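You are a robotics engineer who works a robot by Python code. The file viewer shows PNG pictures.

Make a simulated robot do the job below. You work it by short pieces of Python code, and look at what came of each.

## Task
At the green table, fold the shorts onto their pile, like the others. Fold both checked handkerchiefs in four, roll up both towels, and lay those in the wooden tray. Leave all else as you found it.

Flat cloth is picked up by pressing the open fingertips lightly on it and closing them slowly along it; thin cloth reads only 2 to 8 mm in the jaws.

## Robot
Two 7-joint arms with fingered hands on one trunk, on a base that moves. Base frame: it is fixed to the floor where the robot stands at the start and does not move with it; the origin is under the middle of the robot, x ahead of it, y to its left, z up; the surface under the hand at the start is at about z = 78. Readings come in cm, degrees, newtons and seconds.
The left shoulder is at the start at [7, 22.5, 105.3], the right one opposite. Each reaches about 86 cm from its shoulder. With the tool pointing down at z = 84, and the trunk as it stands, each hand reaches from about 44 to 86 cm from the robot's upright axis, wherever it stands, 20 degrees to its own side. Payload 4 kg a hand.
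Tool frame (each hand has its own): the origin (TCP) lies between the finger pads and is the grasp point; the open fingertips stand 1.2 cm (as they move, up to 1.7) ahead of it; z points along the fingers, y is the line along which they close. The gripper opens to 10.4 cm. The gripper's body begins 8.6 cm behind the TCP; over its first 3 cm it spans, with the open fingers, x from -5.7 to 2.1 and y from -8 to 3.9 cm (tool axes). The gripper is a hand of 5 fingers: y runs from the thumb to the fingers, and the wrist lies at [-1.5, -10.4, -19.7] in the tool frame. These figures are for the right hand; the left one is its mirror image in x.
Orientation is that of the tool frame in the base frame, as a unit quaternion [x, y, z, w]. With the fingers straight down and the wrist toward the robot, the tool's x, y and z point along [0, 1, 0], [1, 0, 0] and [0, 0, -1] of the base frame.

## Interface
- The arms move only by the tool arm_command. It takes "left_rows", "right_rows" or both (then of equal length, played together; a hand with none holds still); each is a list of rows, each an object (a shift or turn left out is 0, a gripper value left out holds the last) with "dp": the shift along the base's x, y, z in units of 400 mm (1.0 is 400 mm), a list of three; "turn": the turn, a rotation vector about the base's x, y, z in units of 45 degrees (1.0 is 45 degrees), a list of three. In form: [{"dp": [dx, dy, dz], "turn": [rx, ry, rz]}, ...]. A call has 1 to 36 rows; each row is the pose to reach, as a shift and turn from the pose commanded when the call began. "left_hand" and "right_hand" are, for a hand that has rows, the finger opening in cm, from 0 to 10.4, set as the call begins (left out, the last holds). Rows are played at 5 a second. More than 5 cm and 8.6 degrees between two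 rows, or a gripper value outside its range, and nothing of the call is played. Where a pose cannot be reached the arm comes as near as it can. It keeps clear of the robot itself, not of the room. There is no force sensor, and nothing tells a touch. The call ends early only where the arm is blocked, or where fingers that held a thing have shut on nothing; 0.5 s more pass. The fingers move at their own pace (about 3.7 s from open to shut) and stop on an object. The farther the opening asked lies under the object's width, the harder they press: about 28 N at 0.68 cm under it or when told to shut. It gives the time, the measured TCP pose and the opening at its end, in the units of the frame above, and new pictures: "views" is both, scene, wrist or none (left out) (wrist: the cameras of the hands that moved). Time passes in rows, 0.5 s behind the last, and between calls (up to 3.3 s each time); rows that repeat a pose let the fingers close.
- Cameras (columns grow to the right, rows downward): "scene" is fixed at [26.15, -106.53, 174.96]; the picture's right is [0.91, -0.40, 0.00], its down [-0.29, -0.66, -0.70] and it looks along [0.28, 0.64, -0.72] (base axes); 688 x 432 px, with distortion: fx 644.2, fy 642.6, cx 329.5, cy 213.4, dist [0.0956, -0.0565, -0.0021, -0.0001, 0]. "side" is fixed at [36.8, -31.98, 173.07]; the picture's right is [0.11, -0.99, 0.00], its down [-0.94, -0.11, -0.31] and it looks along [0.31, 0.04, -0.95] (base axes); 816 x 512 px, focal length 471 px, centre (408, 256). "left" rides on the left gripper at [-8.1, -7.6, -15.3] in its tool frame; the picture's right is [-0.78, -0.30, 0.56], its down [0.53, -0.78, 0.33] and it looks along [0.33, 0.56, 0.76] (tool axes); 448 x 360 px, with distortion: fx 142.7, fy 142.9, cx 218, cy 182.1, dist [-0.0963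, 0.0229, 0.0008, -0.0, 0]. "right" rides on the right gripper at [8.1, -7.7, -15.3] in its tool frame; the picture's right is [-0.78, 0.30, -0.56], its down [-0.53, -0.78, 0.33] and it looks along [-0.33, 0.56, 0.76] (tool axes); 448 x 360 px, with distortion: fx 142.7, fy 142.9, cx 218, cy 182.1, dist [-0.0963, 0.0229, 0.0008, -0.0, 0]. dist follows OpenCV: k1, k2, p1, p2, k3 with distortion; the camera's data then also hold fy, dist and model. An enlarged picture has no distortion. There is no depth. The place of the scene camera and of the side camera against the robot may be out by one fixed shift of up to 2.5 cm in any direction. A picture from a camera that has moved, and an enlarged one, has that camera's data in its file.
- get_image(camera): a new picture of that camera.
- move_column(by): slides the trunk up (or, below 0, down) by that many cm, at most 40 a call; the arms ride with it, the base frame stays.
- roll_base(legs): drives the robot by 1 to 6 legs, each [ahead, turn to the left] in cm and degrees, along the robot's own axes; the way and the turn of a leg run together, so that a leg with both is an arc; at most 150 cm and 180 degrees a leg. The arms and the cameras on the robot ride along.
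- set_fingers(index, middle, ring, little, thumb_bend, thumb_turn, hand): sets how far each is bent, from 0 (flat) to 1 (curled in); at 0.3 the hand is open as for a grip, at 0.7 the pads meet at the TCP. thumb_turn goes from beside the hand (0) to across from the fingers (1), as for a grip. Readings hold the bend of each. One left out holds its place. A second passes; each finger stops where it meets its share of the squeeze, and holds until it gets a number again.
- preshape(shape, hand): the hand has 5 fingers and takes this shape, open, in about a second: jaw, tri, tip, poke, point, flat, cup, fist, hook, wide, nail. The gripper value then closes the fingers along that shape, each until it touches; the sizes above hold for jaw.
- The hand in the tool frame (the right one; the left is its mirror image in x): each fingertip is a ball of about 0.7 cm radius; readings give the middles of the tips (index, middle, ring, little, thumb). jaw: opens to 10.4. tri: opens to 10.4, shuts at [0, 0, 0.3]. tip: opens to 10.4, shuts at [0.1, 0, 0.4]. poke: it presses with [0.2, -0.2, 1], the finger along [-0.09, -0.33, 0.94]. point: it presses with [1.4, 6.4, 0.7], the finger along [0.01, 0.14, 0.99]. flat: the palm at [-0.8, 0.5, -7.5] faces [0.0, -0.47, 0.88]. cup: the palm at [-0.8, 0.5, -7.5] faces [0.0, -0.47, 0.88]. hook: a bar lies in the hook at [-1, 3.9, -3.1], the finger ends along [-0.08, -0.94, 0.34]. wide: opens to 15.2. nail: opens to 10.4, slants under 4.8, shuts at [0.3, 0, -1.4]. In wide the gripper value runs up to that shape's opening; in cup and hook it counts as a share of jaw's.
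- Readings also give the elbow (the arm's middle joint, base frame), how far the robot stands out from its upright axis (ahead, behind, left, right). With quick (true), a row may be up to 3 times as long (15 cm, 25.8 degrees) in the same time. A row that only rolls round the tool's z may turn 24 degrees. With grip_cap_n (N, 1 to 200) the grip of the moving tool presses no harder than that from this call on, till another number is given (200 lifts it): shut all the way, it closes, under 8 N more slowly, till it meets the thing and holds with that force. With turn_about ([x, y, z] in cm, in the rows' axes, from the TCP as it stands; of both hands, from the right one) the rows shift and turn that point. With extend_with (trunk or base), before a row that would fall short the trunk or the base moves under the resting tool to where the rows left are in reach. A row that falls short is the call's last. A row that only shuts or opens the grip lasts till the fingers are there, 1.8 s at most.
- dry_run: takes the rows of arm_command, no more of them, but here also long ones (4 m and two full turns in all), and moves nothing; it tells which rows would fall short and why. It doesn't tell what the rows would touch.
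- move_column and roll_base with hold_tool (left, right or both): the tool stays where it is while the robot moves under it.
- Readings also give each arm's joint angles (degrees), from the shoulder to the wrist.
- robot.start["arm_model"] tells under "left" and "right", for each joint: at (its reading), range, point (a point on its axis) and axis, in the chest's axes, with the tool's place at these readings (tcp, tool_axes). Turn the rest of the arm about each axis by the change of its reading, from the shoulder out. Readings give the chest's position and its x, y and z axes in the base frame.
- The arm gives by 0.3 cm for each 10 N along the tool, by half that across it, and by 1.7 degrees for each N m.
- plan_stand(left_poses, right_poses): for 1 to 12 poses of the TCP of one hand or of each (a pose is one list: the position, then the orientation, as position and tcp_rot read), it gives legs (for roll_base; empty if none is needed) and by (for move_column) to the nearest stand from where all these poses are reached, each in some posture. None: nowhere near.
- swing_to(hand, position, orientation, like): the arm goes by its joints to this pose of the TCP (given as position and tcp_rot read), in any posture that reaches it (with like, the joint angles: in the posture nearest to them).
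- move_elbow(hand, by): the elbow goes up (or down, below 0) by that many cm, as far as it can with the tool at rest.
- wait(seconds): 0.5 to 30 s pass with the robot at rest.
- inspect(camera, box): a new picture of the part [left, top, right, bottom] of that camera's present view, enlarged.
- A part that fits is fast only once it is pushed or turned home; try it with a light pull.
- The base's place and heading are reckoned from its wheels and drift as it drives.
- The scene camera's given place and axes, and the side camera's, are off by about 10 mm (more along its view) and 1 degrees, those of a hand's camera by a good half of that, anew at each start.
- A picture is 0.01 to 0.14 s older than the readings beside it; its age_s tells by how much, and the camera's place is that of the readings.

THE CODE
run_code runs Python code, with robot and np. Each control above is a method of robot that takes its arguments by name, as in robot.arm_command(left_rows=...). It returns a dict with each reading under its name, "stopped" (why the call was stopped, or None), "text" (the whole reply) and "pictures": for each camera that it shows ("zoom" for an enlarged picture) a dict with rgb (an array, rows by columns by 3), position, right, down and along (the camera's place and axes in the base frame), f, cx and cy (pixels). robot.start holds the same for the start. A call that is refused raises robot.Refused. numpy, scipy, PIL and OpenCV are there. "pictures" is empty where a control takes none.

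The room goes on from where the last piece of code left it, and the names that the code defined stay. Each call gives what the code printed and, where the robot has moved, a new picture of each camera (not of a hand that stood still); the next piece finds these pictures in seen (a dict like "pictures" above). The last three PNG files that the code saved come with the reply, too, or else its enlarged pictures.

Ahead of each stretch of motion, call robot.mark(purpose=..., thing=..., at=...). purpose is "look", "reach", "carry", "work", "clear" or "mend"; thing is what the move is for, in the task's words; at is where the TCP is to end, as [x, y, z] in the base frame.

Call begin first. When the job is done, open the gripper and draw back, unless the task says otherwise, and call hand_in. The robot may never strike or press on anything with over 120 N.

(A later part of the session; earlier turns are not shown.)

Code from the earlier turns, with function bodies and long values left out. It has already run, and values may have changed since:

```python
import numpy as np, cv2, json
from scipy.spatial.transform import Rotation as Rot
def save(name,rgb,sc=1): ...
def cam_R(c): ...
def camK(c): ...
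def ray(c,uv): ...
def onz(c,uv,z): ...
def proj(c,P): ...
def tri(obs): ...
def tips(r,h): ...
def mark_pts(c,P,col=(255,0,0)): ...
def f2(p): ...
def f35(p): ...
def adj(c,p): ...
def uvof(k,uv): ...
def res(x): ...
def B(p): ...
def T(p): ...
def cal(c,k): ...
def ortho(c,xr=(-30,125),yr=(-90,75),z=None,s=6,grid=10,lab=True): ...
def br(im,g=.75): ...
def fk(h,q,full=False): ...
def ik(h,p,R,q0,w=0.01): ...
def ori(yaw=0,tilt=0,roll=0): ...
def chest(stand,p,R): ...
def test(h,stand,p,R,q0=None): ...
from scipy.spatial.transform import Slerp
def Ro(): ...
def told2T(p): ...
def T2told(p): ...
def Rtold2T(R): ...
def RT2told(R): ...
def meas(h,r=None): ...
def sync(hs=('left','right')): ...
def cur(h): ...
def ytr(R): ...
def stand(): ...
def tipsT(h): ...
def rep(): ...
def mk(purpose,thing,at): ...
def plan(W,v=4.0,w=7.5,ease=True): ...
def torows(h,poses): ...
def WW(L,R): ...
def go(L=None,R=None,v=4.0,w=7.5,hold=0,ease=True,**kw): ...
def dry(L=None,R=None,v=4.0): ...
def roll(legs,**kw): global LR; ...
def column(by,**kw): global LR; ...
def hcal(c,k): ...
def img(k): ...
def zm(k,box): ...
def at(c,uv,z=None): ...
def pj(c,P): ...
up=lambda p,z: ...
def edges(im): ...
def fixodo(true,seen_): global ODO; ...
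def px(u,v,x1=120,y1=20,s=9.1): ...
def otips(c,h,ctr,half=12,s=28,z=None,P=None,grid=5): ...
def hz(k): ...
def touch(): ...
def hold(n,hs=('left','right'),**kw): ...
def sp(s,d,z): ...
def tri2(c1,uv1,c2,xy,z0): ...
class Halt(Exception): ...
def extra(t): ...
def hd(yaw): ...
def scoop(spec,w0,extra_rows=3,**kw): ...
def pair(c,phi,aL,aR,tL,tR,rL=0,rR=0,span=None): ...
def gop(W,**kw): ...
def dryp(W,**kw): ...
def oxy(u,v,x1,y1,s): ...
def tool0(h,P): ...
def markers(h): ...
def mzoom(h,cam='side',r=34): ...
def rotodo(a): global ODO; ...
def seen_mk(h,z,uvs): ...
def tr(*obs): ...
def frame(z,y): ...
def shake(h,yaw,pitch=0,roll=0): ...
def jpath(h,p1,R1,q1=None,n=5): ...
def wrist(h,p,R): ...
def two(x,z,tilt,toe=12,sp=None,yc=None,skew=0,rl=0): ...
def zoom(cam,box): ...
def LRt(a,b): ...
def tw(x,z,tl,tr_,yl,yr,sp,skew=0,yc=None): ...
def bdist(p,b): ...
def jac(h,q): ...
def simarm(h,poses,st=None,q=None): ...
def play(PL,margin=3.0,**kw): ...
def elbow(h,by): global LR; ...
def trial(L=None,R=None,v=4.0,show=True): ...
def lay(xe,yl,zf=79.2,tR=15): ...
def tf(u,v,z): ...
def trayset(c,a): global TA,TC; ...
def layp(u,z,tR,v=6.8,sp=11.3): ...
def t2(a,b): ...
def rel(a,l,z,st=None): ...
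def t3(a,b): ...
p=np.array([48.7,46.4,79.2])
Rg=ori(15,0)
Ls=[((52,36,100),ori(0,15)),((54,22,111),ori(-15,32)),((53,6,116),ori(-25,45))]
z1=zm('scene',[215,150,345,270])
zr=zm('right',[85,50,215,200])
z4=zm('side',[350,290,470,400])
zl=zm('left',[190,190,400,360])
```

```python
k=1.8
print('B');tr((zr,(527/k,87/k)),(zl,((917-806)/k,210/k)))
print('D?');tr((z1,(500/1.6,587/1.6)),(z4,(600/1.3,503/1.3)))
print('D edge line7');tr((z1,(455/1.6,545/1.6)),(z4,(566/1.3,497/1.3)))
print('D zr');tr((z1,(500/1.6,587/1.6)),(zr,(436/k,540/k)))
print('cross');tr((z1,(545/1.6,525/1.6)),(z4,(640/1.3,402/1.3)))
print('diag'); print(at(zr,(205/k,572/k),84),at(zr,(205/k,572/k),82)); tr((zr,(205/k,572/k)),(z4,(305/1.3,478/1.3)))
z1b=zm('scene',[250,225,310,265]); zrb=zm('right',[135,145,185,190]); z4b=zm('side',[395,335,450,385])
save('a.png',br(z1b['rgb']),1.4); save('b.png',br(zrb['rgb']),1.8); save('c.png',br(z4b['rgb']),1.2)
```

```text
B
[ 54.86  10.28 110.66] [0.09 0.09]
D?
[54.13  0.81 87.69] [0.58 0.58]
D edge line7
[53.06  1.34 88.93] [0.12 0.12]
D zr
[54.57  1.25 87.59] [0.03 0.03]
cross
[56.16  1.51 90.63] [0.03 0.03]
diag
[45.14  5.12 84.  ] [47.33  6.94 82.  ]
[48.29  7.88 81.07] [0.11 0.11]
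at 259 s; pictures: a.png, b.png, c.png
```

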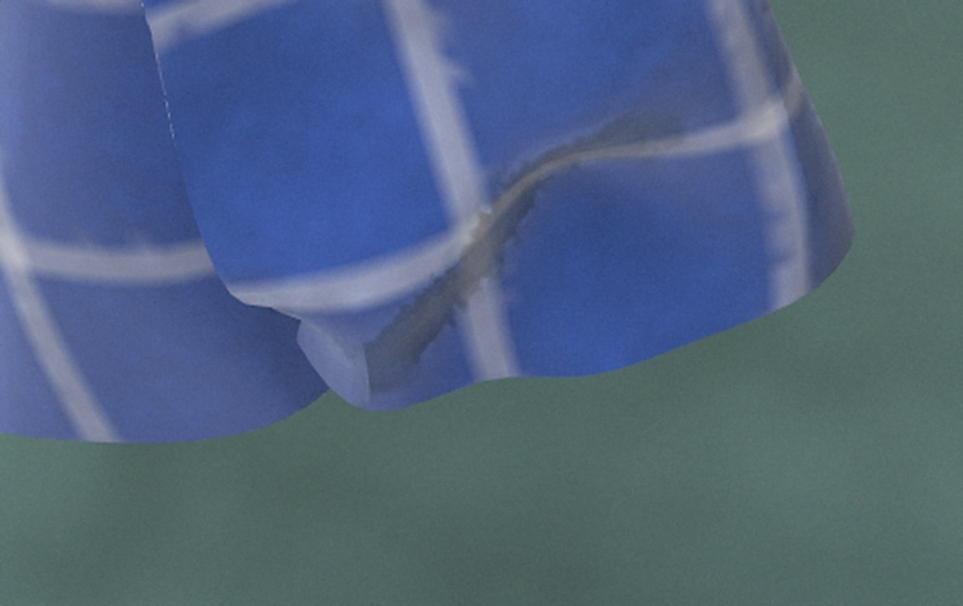

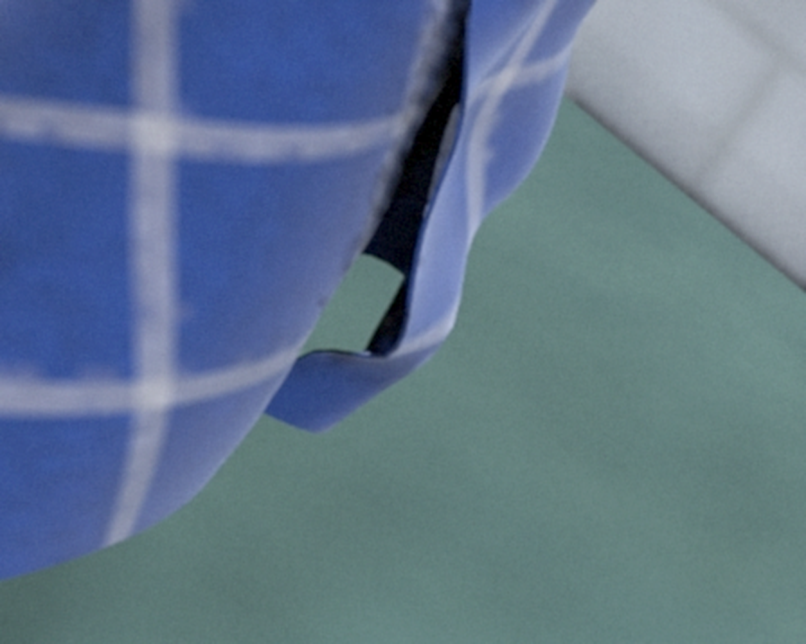

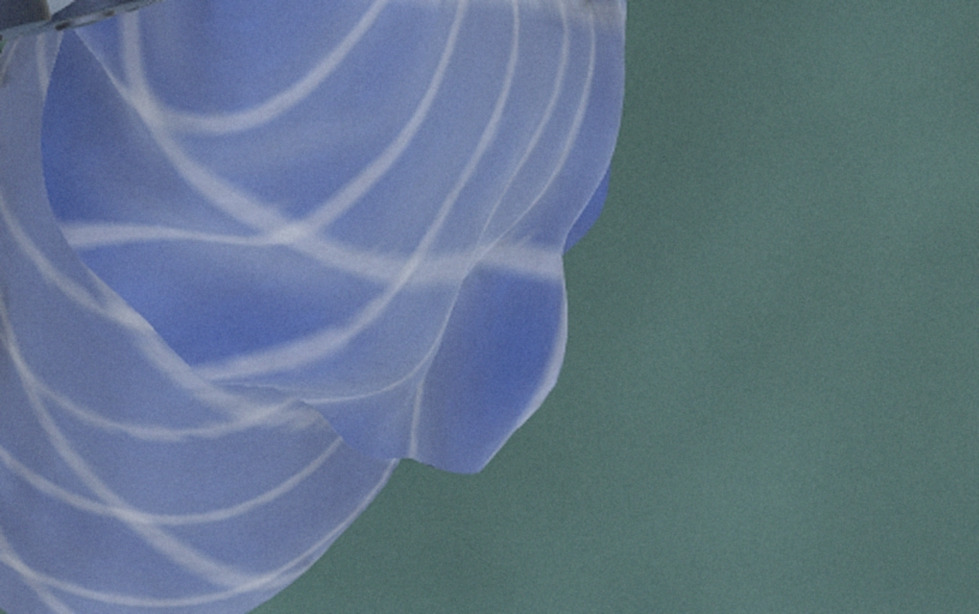

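```python
E=np.array([48.3,7.9,81.1])+[0,-4,10]
Rs_=shake('right',66,-8)
tgt=E+[0,-.9,1.7]
pre=tgt-Rs_[:,2]*6-[0,0,1]
print(pre)
Ls=[((53,2,126),ori(-25,45))]
Rs=[(pre,Rs_)]
trial(Ls,Rs)
trial(Ls+Ls,Rs+[(tgt,Rs_)])
```

```text
[45.88 -2.43 90.96]
14 rows: every row is in reach
    left [104.  53. -88. 123.  31. -49.  74.] [ 23.  41. 129.] (np.float64(10.1), 'elbow/wallL', 0)
    right [ 20.  26. -65.  91. -92. -33. 172.] [ 12. -41.  95.] (np.float64(12.7), 'wrist/green', 13)
16 rows: every row is in reach
    left [104.  53. -88. 123.  31. -49.  74.] [ 23.  41. 129.] (np.float64(10.2), 'elbow/wallL', 0)
    right [ 21.  15. -61.  86. -89. -29. 172.] [ 13. -36.  93.] (np.float64(11.8), 'wrist/green', 15)
at 259 s; pictures: scene, side
```

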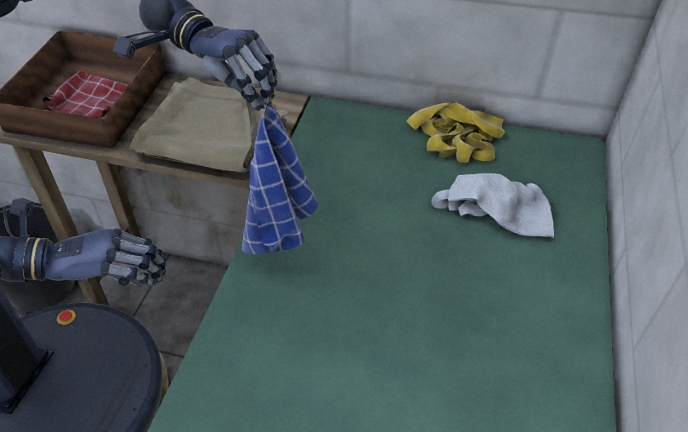

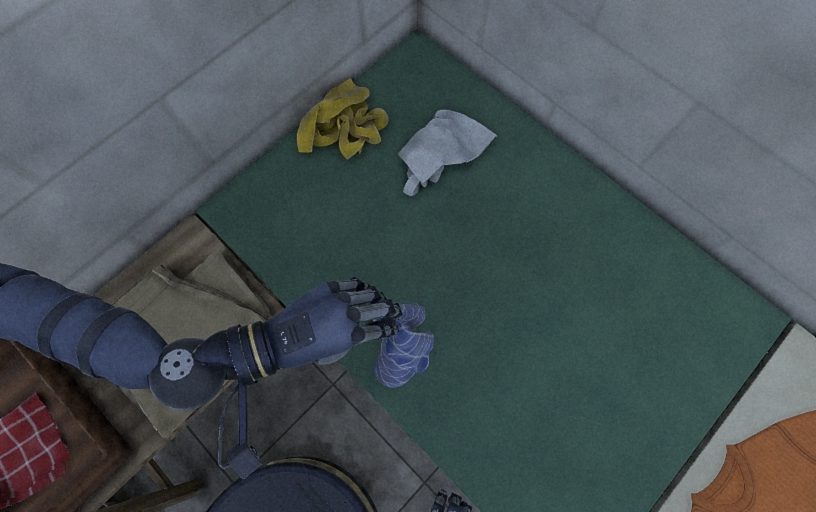

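```python
mk('reach','blue handkerchief',tgt)
Rs_=shake('right',62,-3)
pre=tgt-Rs_[:,2]*8-[0,0,1.5]
go([((53,3,123),ori(-25,45)),((53,2,126),ori(-25,45))],[((42,-11,93),Slerp([0,1],Rot.from_matrix([cur('right')[1],Rs_]))(.65).as_matrix()),(pre,Rs_)],v=2.5,w=6.5,rh=4.0)
rep()
def lookE():
    global z1,zr,z4
    z1=zm('scene',[190,130,330,260]); zr=zm('right',[130,110,300,280]); z4=zm('side',[340,320,470,430])
    save('a.png',br(z1['rgb']),1.6); save('b.png',br(zr['rgb']),2); save('c.png',br(z4['rgb']),1.3)
lookE()
```

```text
elbow right off forecast by [-7.8 13.1 -1.2]
left [ 53.07   2.01 126.02] ytr [-25.1  45.1   0. ] err [0.07 0.01 0.02] w 0.0 q [105.  53. -88. 123.  31. -49.  74.] elb [ 23.  41. 129.]
right [44.5  -4.08 90.82] ytr [151.5 179.5  87. ] err [-0.05 -0.03 -0.06] w 3.92 q [-11.  -5. -18.  99. -80.  10. 164.] elb [ -4. -25.  91.]
stand [ -5.79  -5.91  -1.25 123.16] t 263.1 stopped: None
at 263 s; pictures: scene, right, left, side, a.png, b.png, c.png
```

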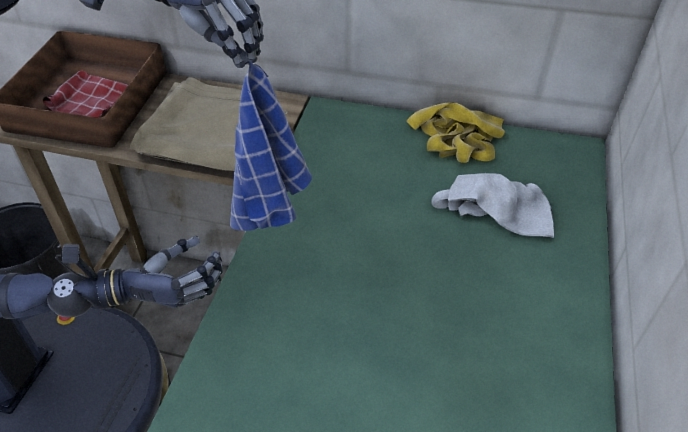

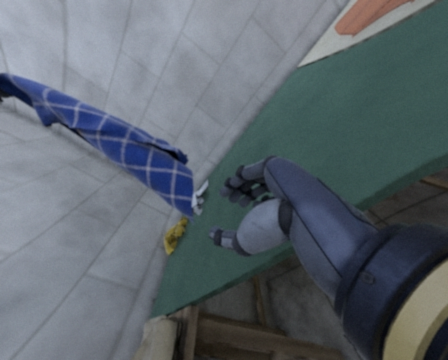

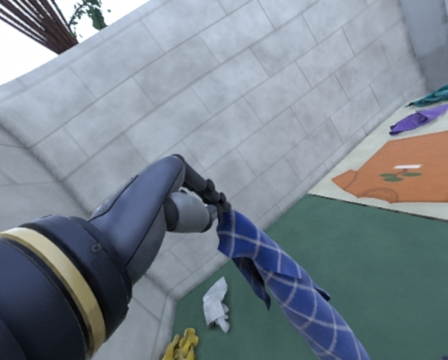

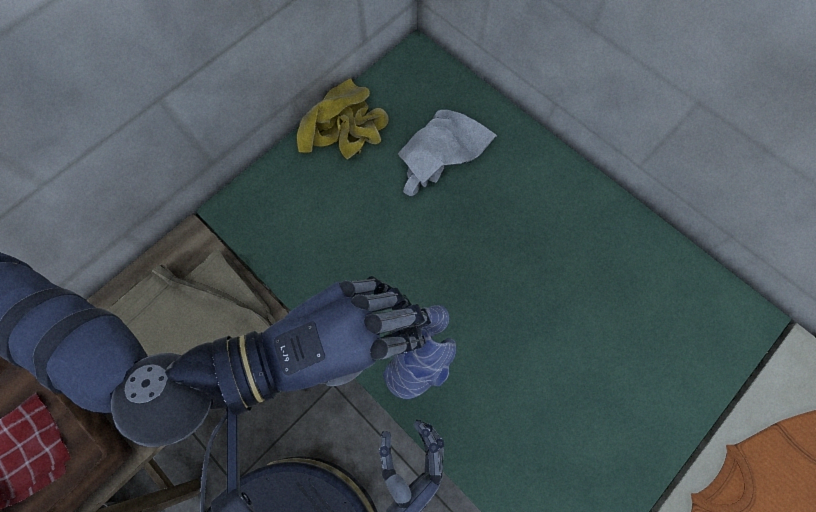

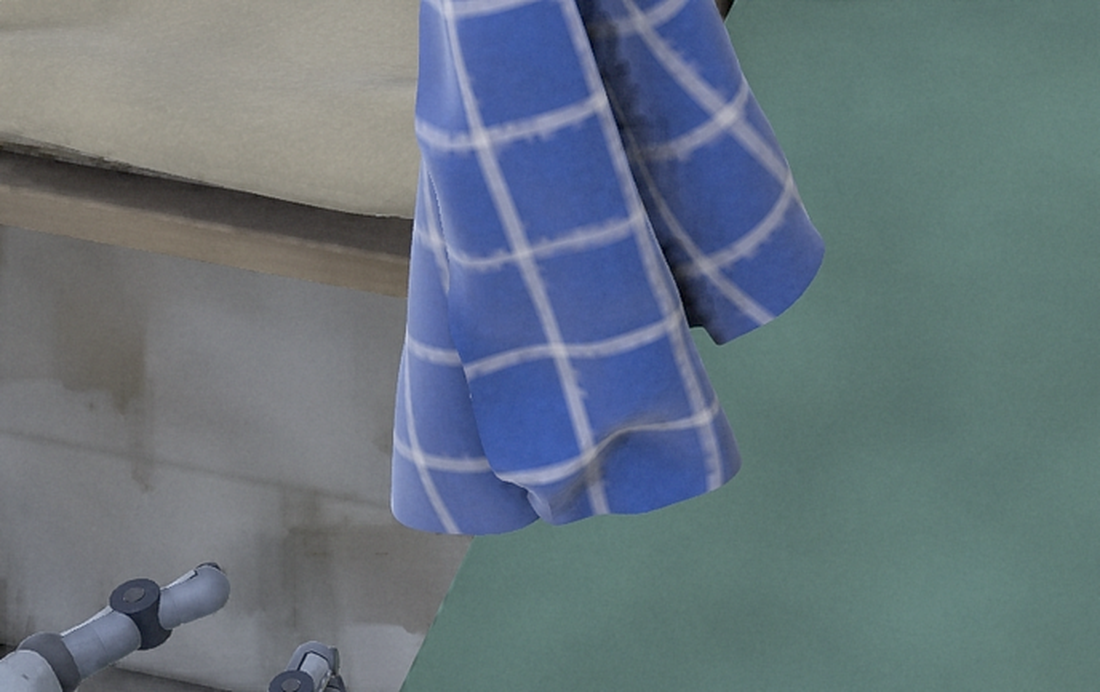

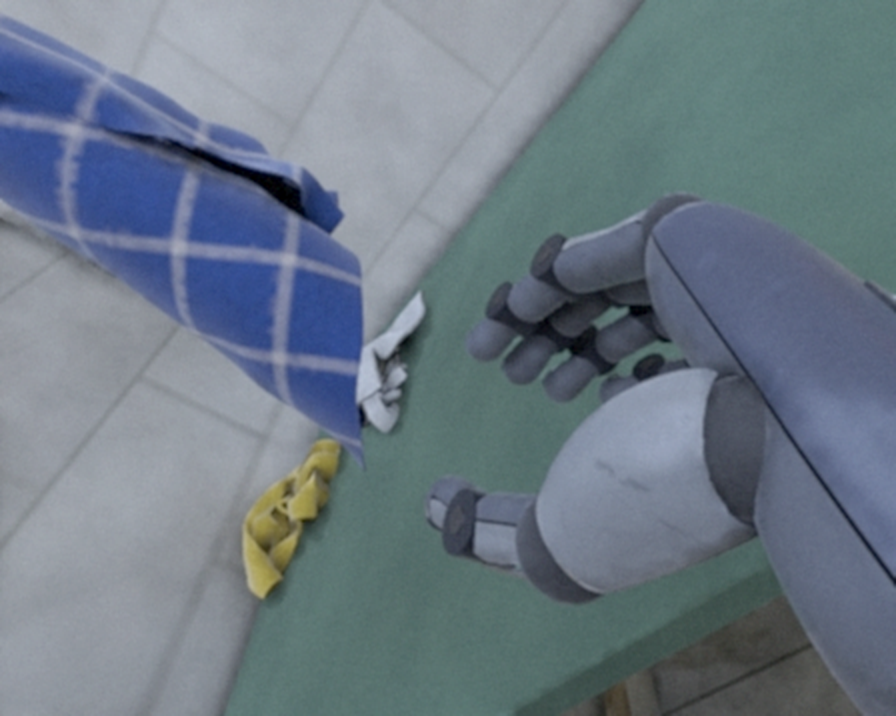

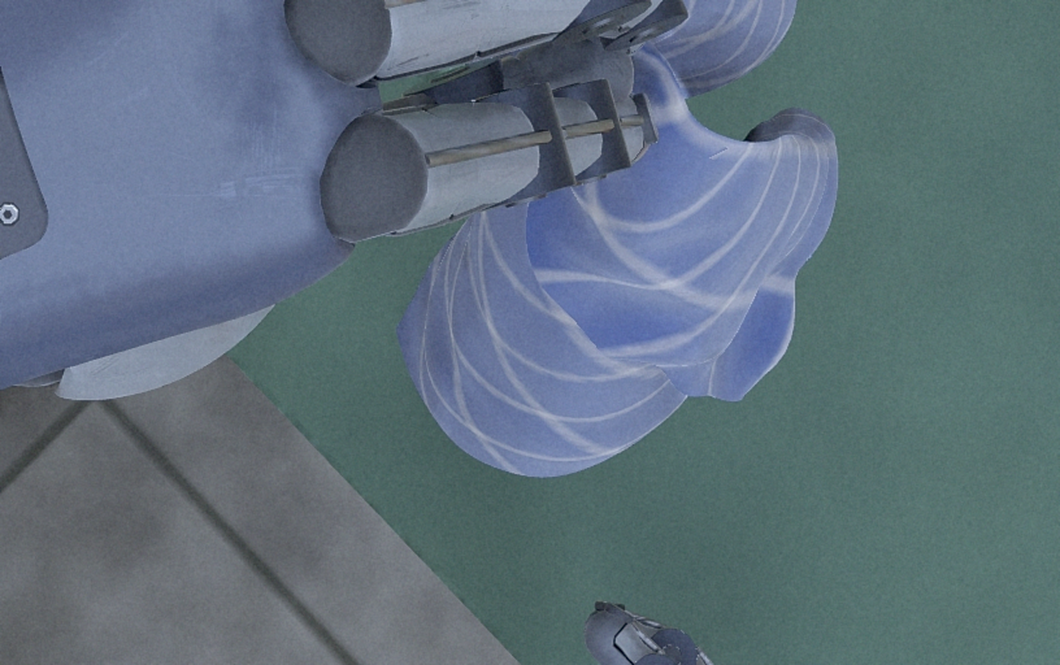

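```python
def t4(a,b): return tr((zr,(a[0]/2,a[1]/2)),(z4,(b[0]/1.3,b[1]/1.3)))
print('E');E=t4((364,468),(397,328))
print('edge l1');t4((358,369),(520,474))
tr((zr,(358/2,369/2)),(z1,(452/1.6,532/1.6)))
print('cross');tr((zr,(280/2,358/2)),(z1,(418/1.6,460/1.6)))
```

```text
E
[48.78  4.84 90.58] [0.14 0.14]
edge l1
[48.26 -0.43 93.82] [0.04 0.04]
[49.84  0.48 93.24] [0.3 0.3]
cross
[48.79  0.86 96.16] [0.46 0.46]
at 263 s; pictures: none, as the robot has not moved
```

```python
Ls=[((54,-1,126),shake('left',-20,40))]
Rs=[((43,-7,91.5),shake('right',18,0))]
if trial(Ls,Rs): go(Ls,Rs,w=6)
rep()
def lookE(b1=[190,130,330,260],b4=[370,340,500,450]):
    global z1,zr,z4
    z1=zm('scene',b1); zr=zm('right',[130,110,300,280]); z4=zm('side',b4)
    save('a.png',br(z1['rgb']),1.6); save('b.png',br(zr['rgb']),2); save('c.png',br(z4['rgb']),1.3)
lookE()
```

```text
14 rows: every row is in reach
    left [  98.   18.  -73.  104.   39. -115.  150.] [ 33.  24. 128.] (np.float64(13.3), 'elbow/wallL', 0)
    right [-27. -23.  -8.  97.   5.  25.  43.] [-11. -15.  95.] (np.float64(16.4), 'wrist/green', 0)
elbow right off forecast by [ 19.3 -16.4  -4.1]
left [ 54.06  -0.95 125.99] ytr [ 70.    0.2 -50. ] err [ 0.06  0.05 -0.01] w 0.0 q [ 104.   20.  -80.  104.   45. -116.  155.] elb [ 33.  25. 131.]
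right [42.98 -6.98 91.55] ytr [ 118.5 -169.5   89.9] err [-0.02  0.02  0.05] w 3.92 q [ 13.   8. -69.  94. 105.  86.  -1.] elb [  8. -32.  91.]
stand [ -5.79  -5.9   -1.25 123.21] t 271.2 stopped: None
at 272 s; pictures: scene, right, left, side, a.png, b.png, c.png
```

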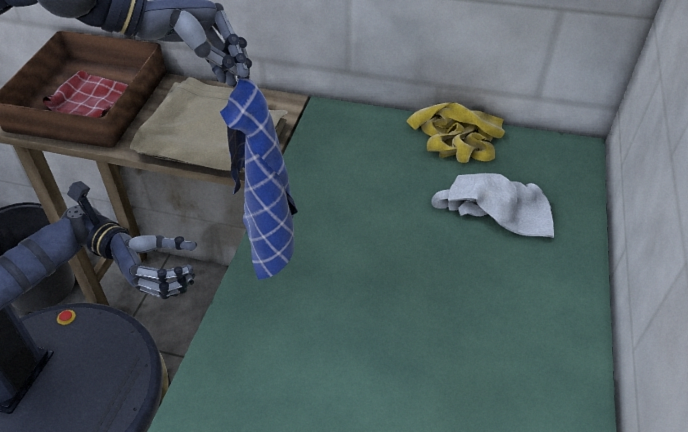

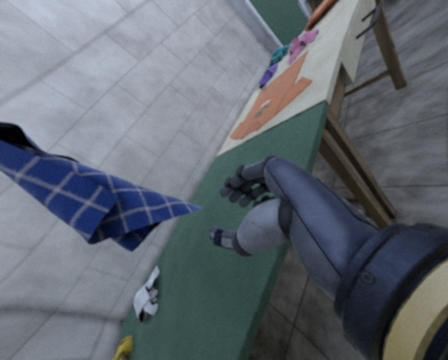

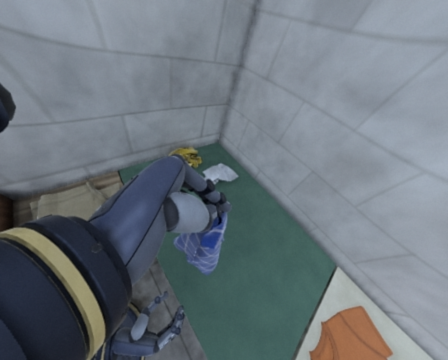

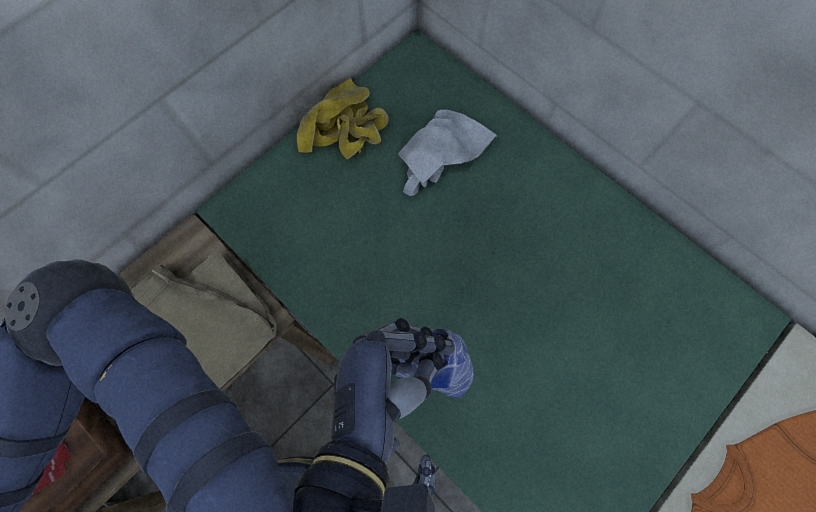

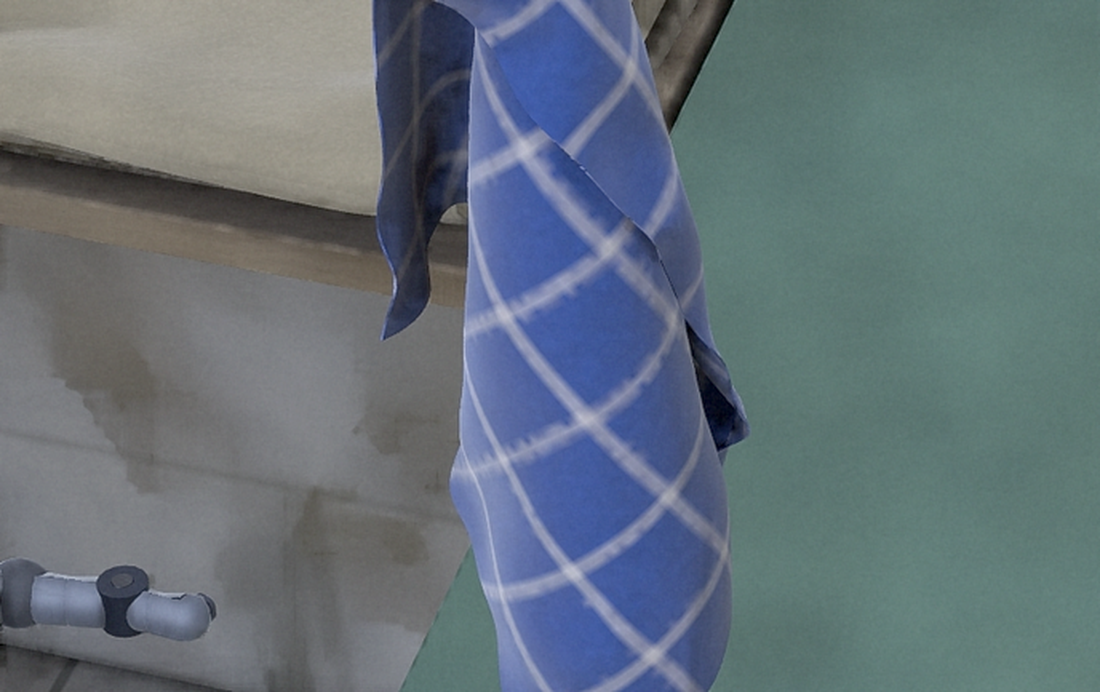

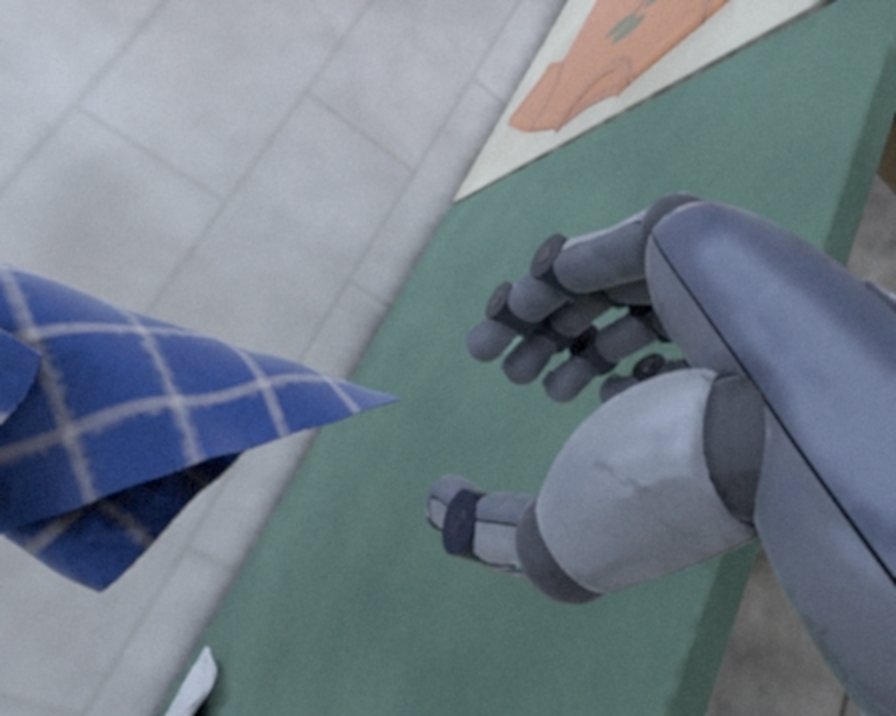

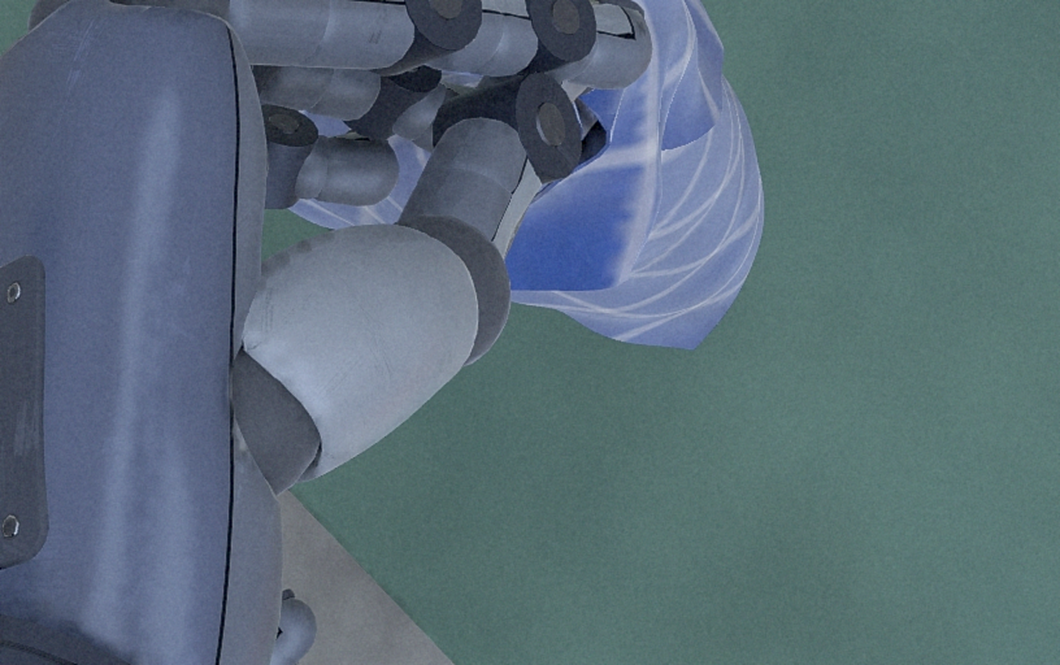

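```python
lookE([215,215,325,295],[400,340,500,420])
```

```text
at 273 s; pictures: a.png, b.png, c.png
```

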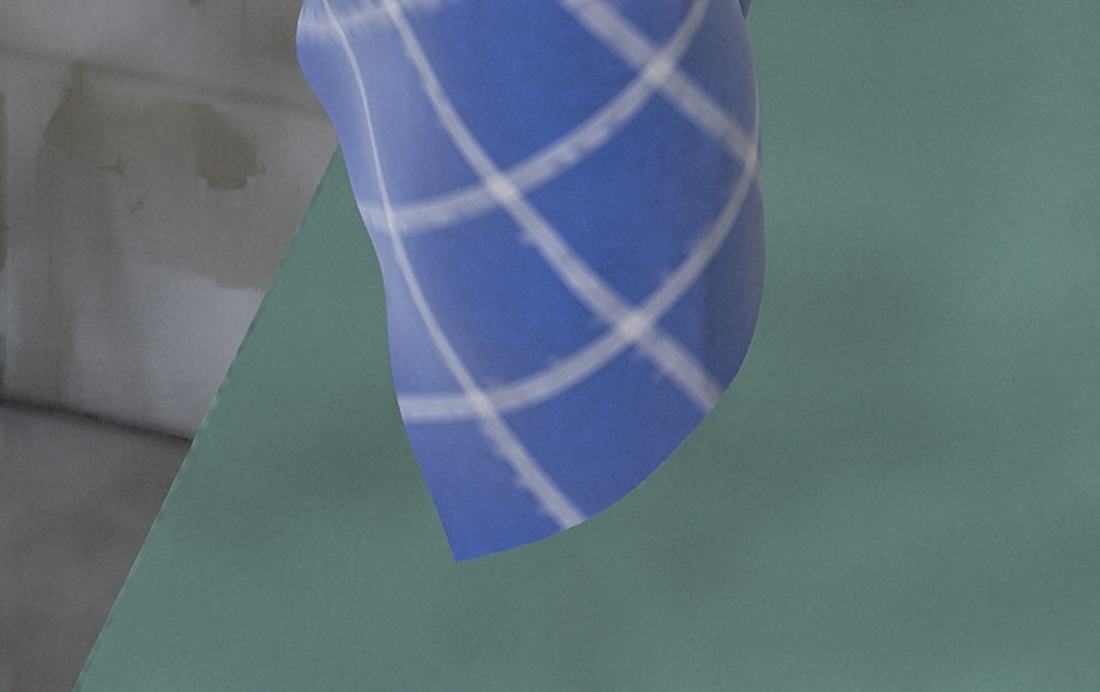

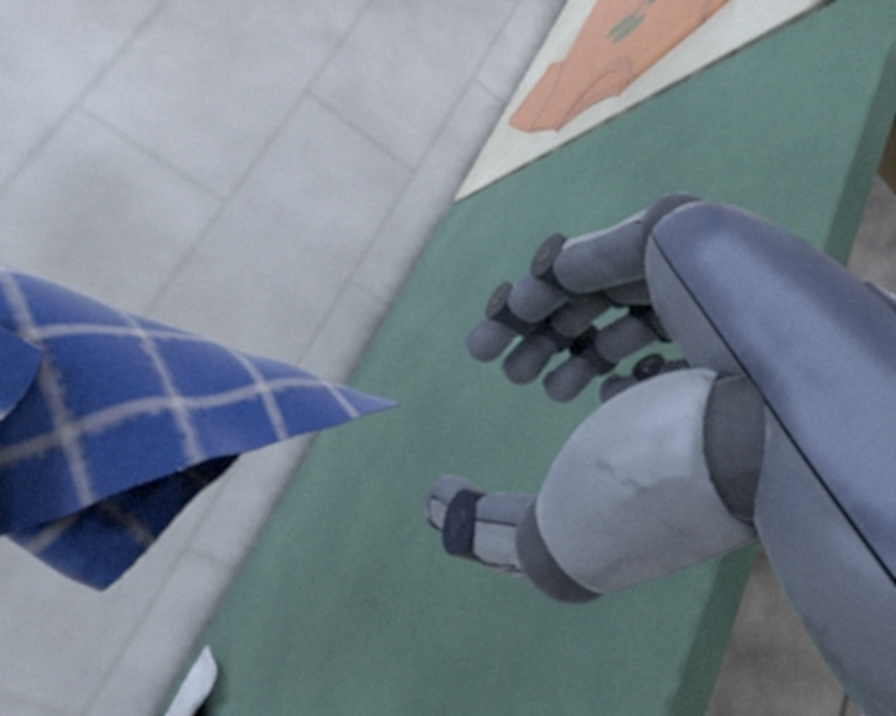

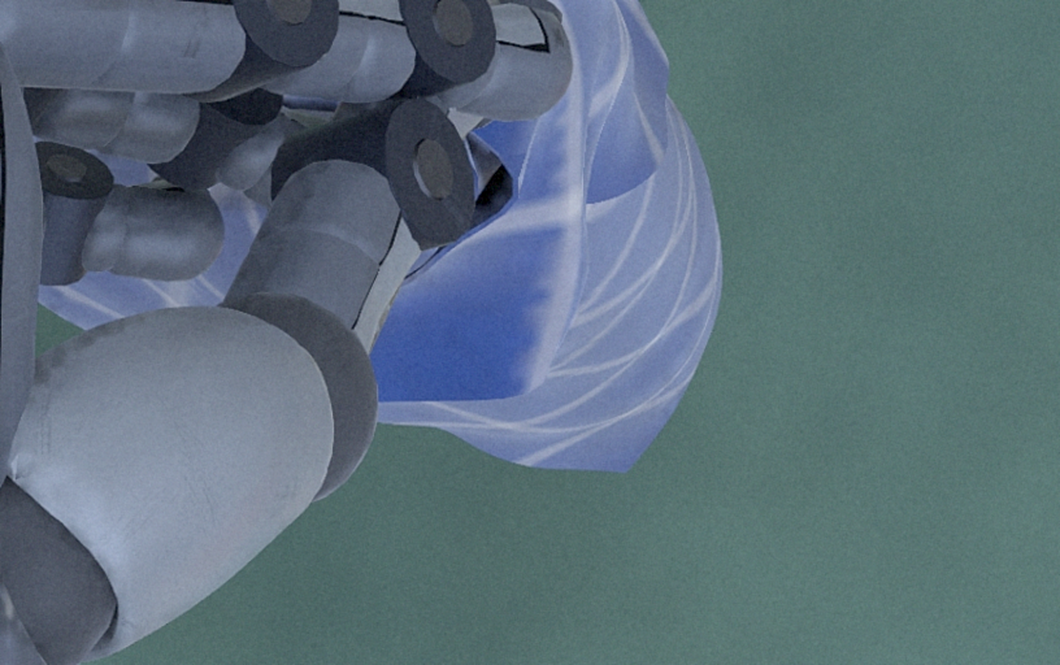

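```python
E=tr((zr,(399/2,404/2)),(z1,(457/1.6,562/1.6)),(z4,(629/1.3,471/1.3)))
X1=tr((zr,(324/2,383/2)),(z1,(483/1.6,405/1.6)))
Ea=tr((zr,(356/2,414/2)),(z1,(402/1.6,408/1.6)))
print(E,X1,Ea)
```

```text
[55.39 -7.08 89.76] [0.17 0.18 0.05]
[55.91 -6.19 93.65] [0.16 0.16]
[53.85 -5.48 92.01] [0.21 0.21]
[55.39 -7.08 89.76] [55.91 -6.19 93.65] [53.85 -5.48 92.01]
at 273 s; pictures: none, as the robot has not moved
```

```python
tgt=E+(X1-E)*.52
Rs_=shake('right',-6,-12)
p=tgt-Rs_[:,2]*.2
Rs=[(p-Rs_[:,2]*5+[0,.3,0],Rs_),(p,Rs_)]
mk('reach','blue handkerchief',p)
if trial(None,Rs): go(None,Rs,v=2.5)
rep(); lookE([215,215,325,295],[400,340,500,420])
```

```text
6 rows: right hand would fall short: row 4, 5, 6 (row 4: the arm would meet the robot's body; short by 0.9 cm and 2.0 degrees; the last pose is in reach with the trunk moved by -35.0 cm; with extend_with the robot looks for a place from w
    right [ 34. -22. -56.  32. 100.  96.  27.] [ 19. -15.  99.] (np.float64(5.5), 'wrist/green', 5)
left [ 54.06  -0.95 125.99] ytr [ 70.    0.2 -50. ] err [ 0.06  0.05 -0.01] w 0.0 q [ 104.   20.  -80.  104.   45. -116.  155.] elb [ 33.  25. 131.]
right [42.98 -6.98 91.55] ytr [ 118.5 -169.5   89.9] err [-0.02  0.02  0.05] w 3.92 q [ 13.   8. -69.  94. 105.  86.  -1.] elb [  8. -32.  91.]
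stand [ -5.79  -5.9   -1.25 123.21] t 271.2 stopped: None
at 273 s; pictures: scene, side, a.png, b.png, c.png
```

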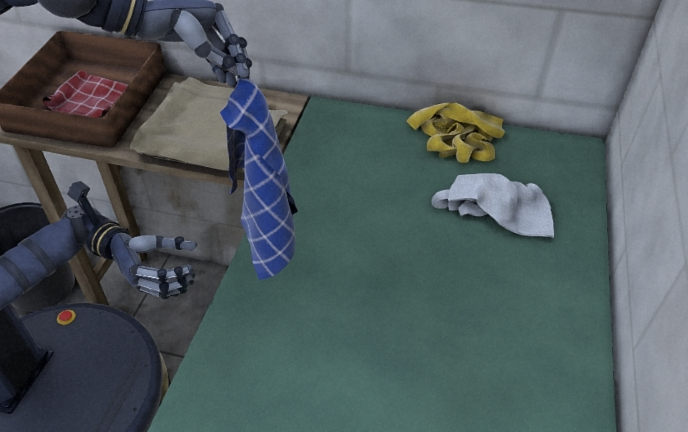

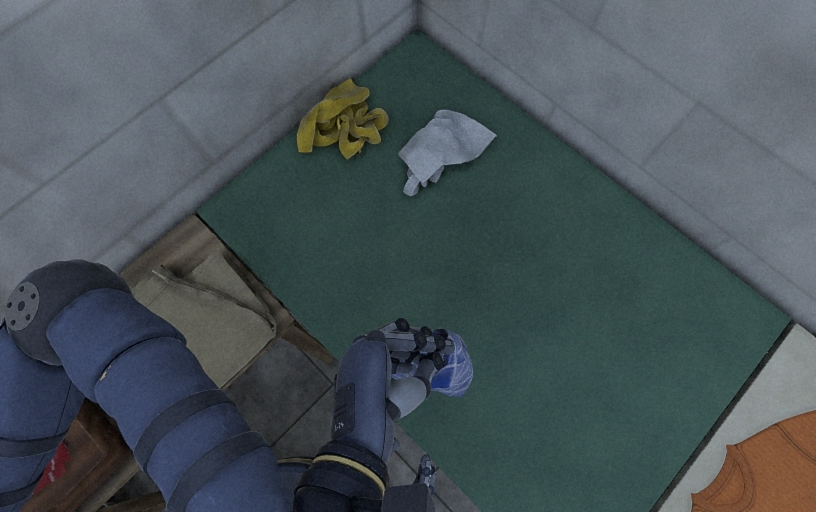

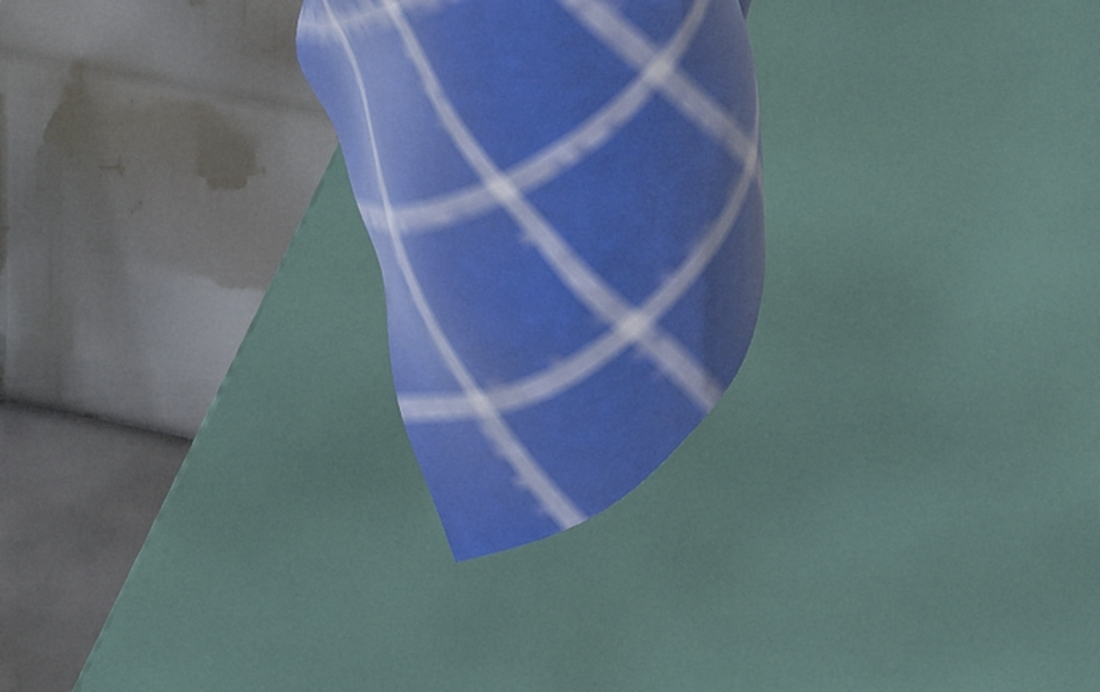

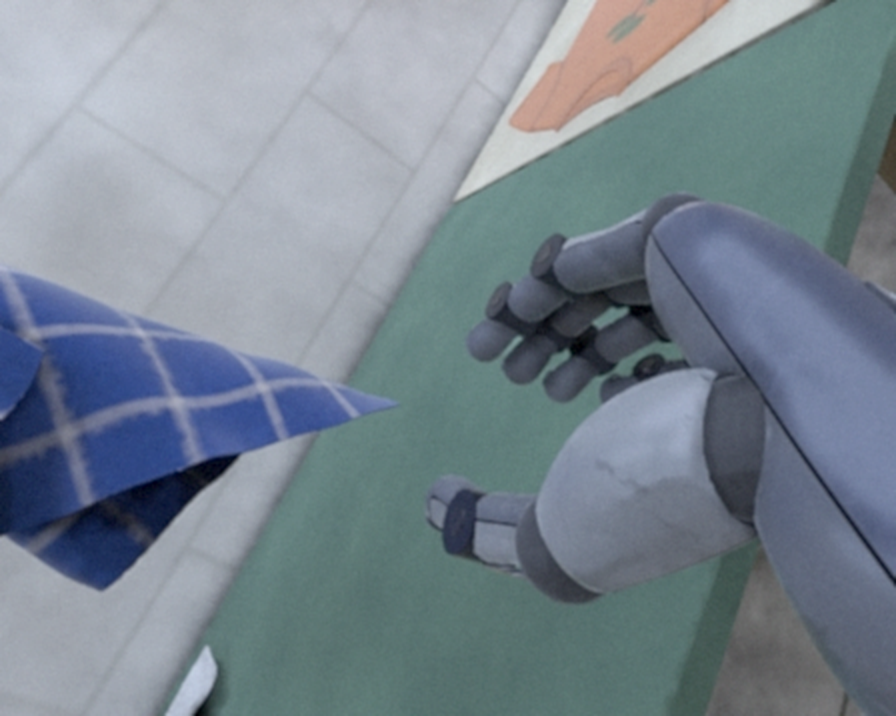

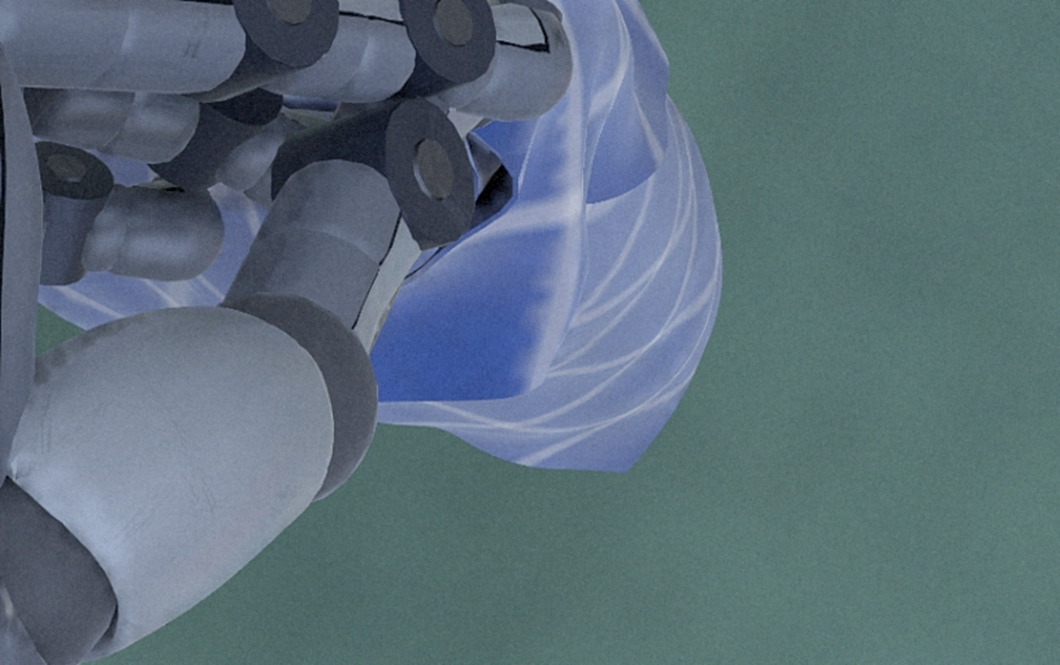

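```python
for yaw in(-6,0,5,10):
    for pit in(-12,-5,0,8):
        Rs_=shake('right',yaw,pit); p=tgt-Rs_[:,2]*.2
        print(yaw,pit,trial(None,[(p-Rs_[:,2]*5+[0,.3,0],Rs_),(p,Rs_)],show=False),end=' | ')
    print()
```

```text
-6 -12 False | -6 -5 True | -6 0 True | -6 8 True | 
0 -12 True | 0 -5 True | 0 0 True | 0 8 True | 
5 -12 True | 5 -5 True | 5 0 True | 5 8 True | 
10 -12 True | 10 -5 True | 10 0 True | 10 8 True |
at 273 s; pictures: scene, side
```

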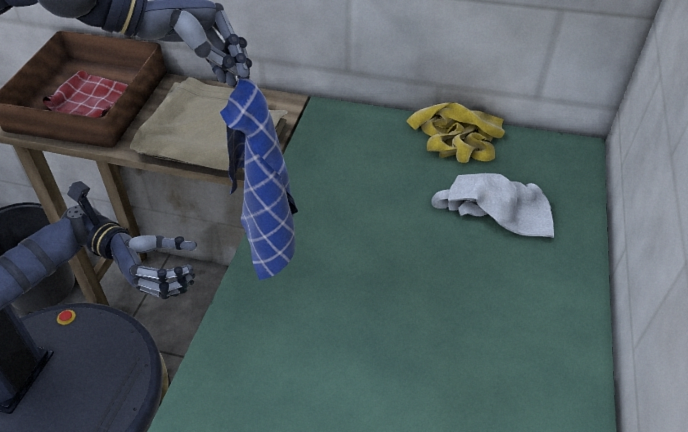

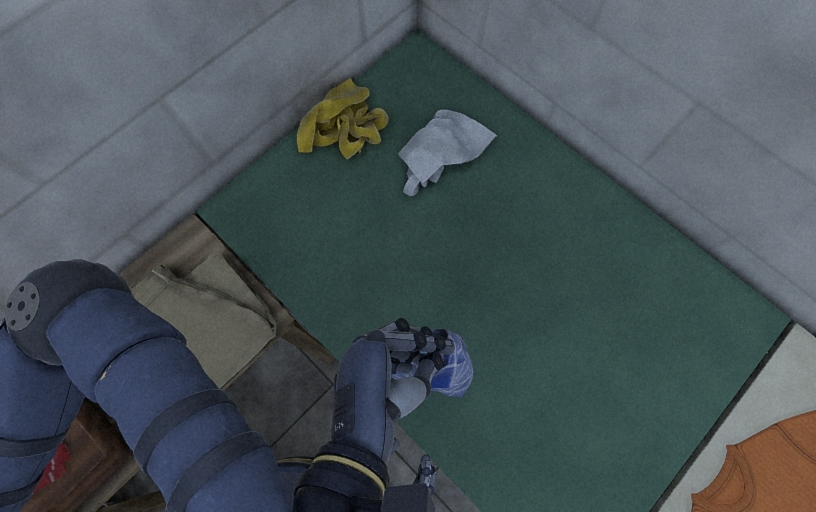

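```python
Rs_=shake('right',2,-8); p=tgt-Rs_[:,2]*.2
go(None,[(p-Rs_[:,2]*5+[0,.5,0],Rs_),(p,Rs_)],v=2.5)
rep(); lookE([215,215,325,295],[400,340,500,420])
```

```text
elbow right off forecast by [ 2.9 -1.6  1.5]
left [ 54.05  -0.93 125.98] ytr [ 69.8   0.3 -50.1] err [ 0.05  0.07 -0.02] w 0.0 q [ 104.   20.  -80.  104.   45. -116.  155.] elb [ 33.  25. 131.]
right [55.42 -6.58 91.75] ytr [ 90.5 178.3  82. ] err [-0.04  0.04 -0.  ] w 3.92 q [ 35.  -9. -73.  52. 117.  96.  19.] elb [ 20. -22.  97.]
stand [ -5.79  -5.89  -1.25 123.14] t 274.7 stopped: None
at 275 s; pictures: scene, right, side, a.png, b.png, c.png
```

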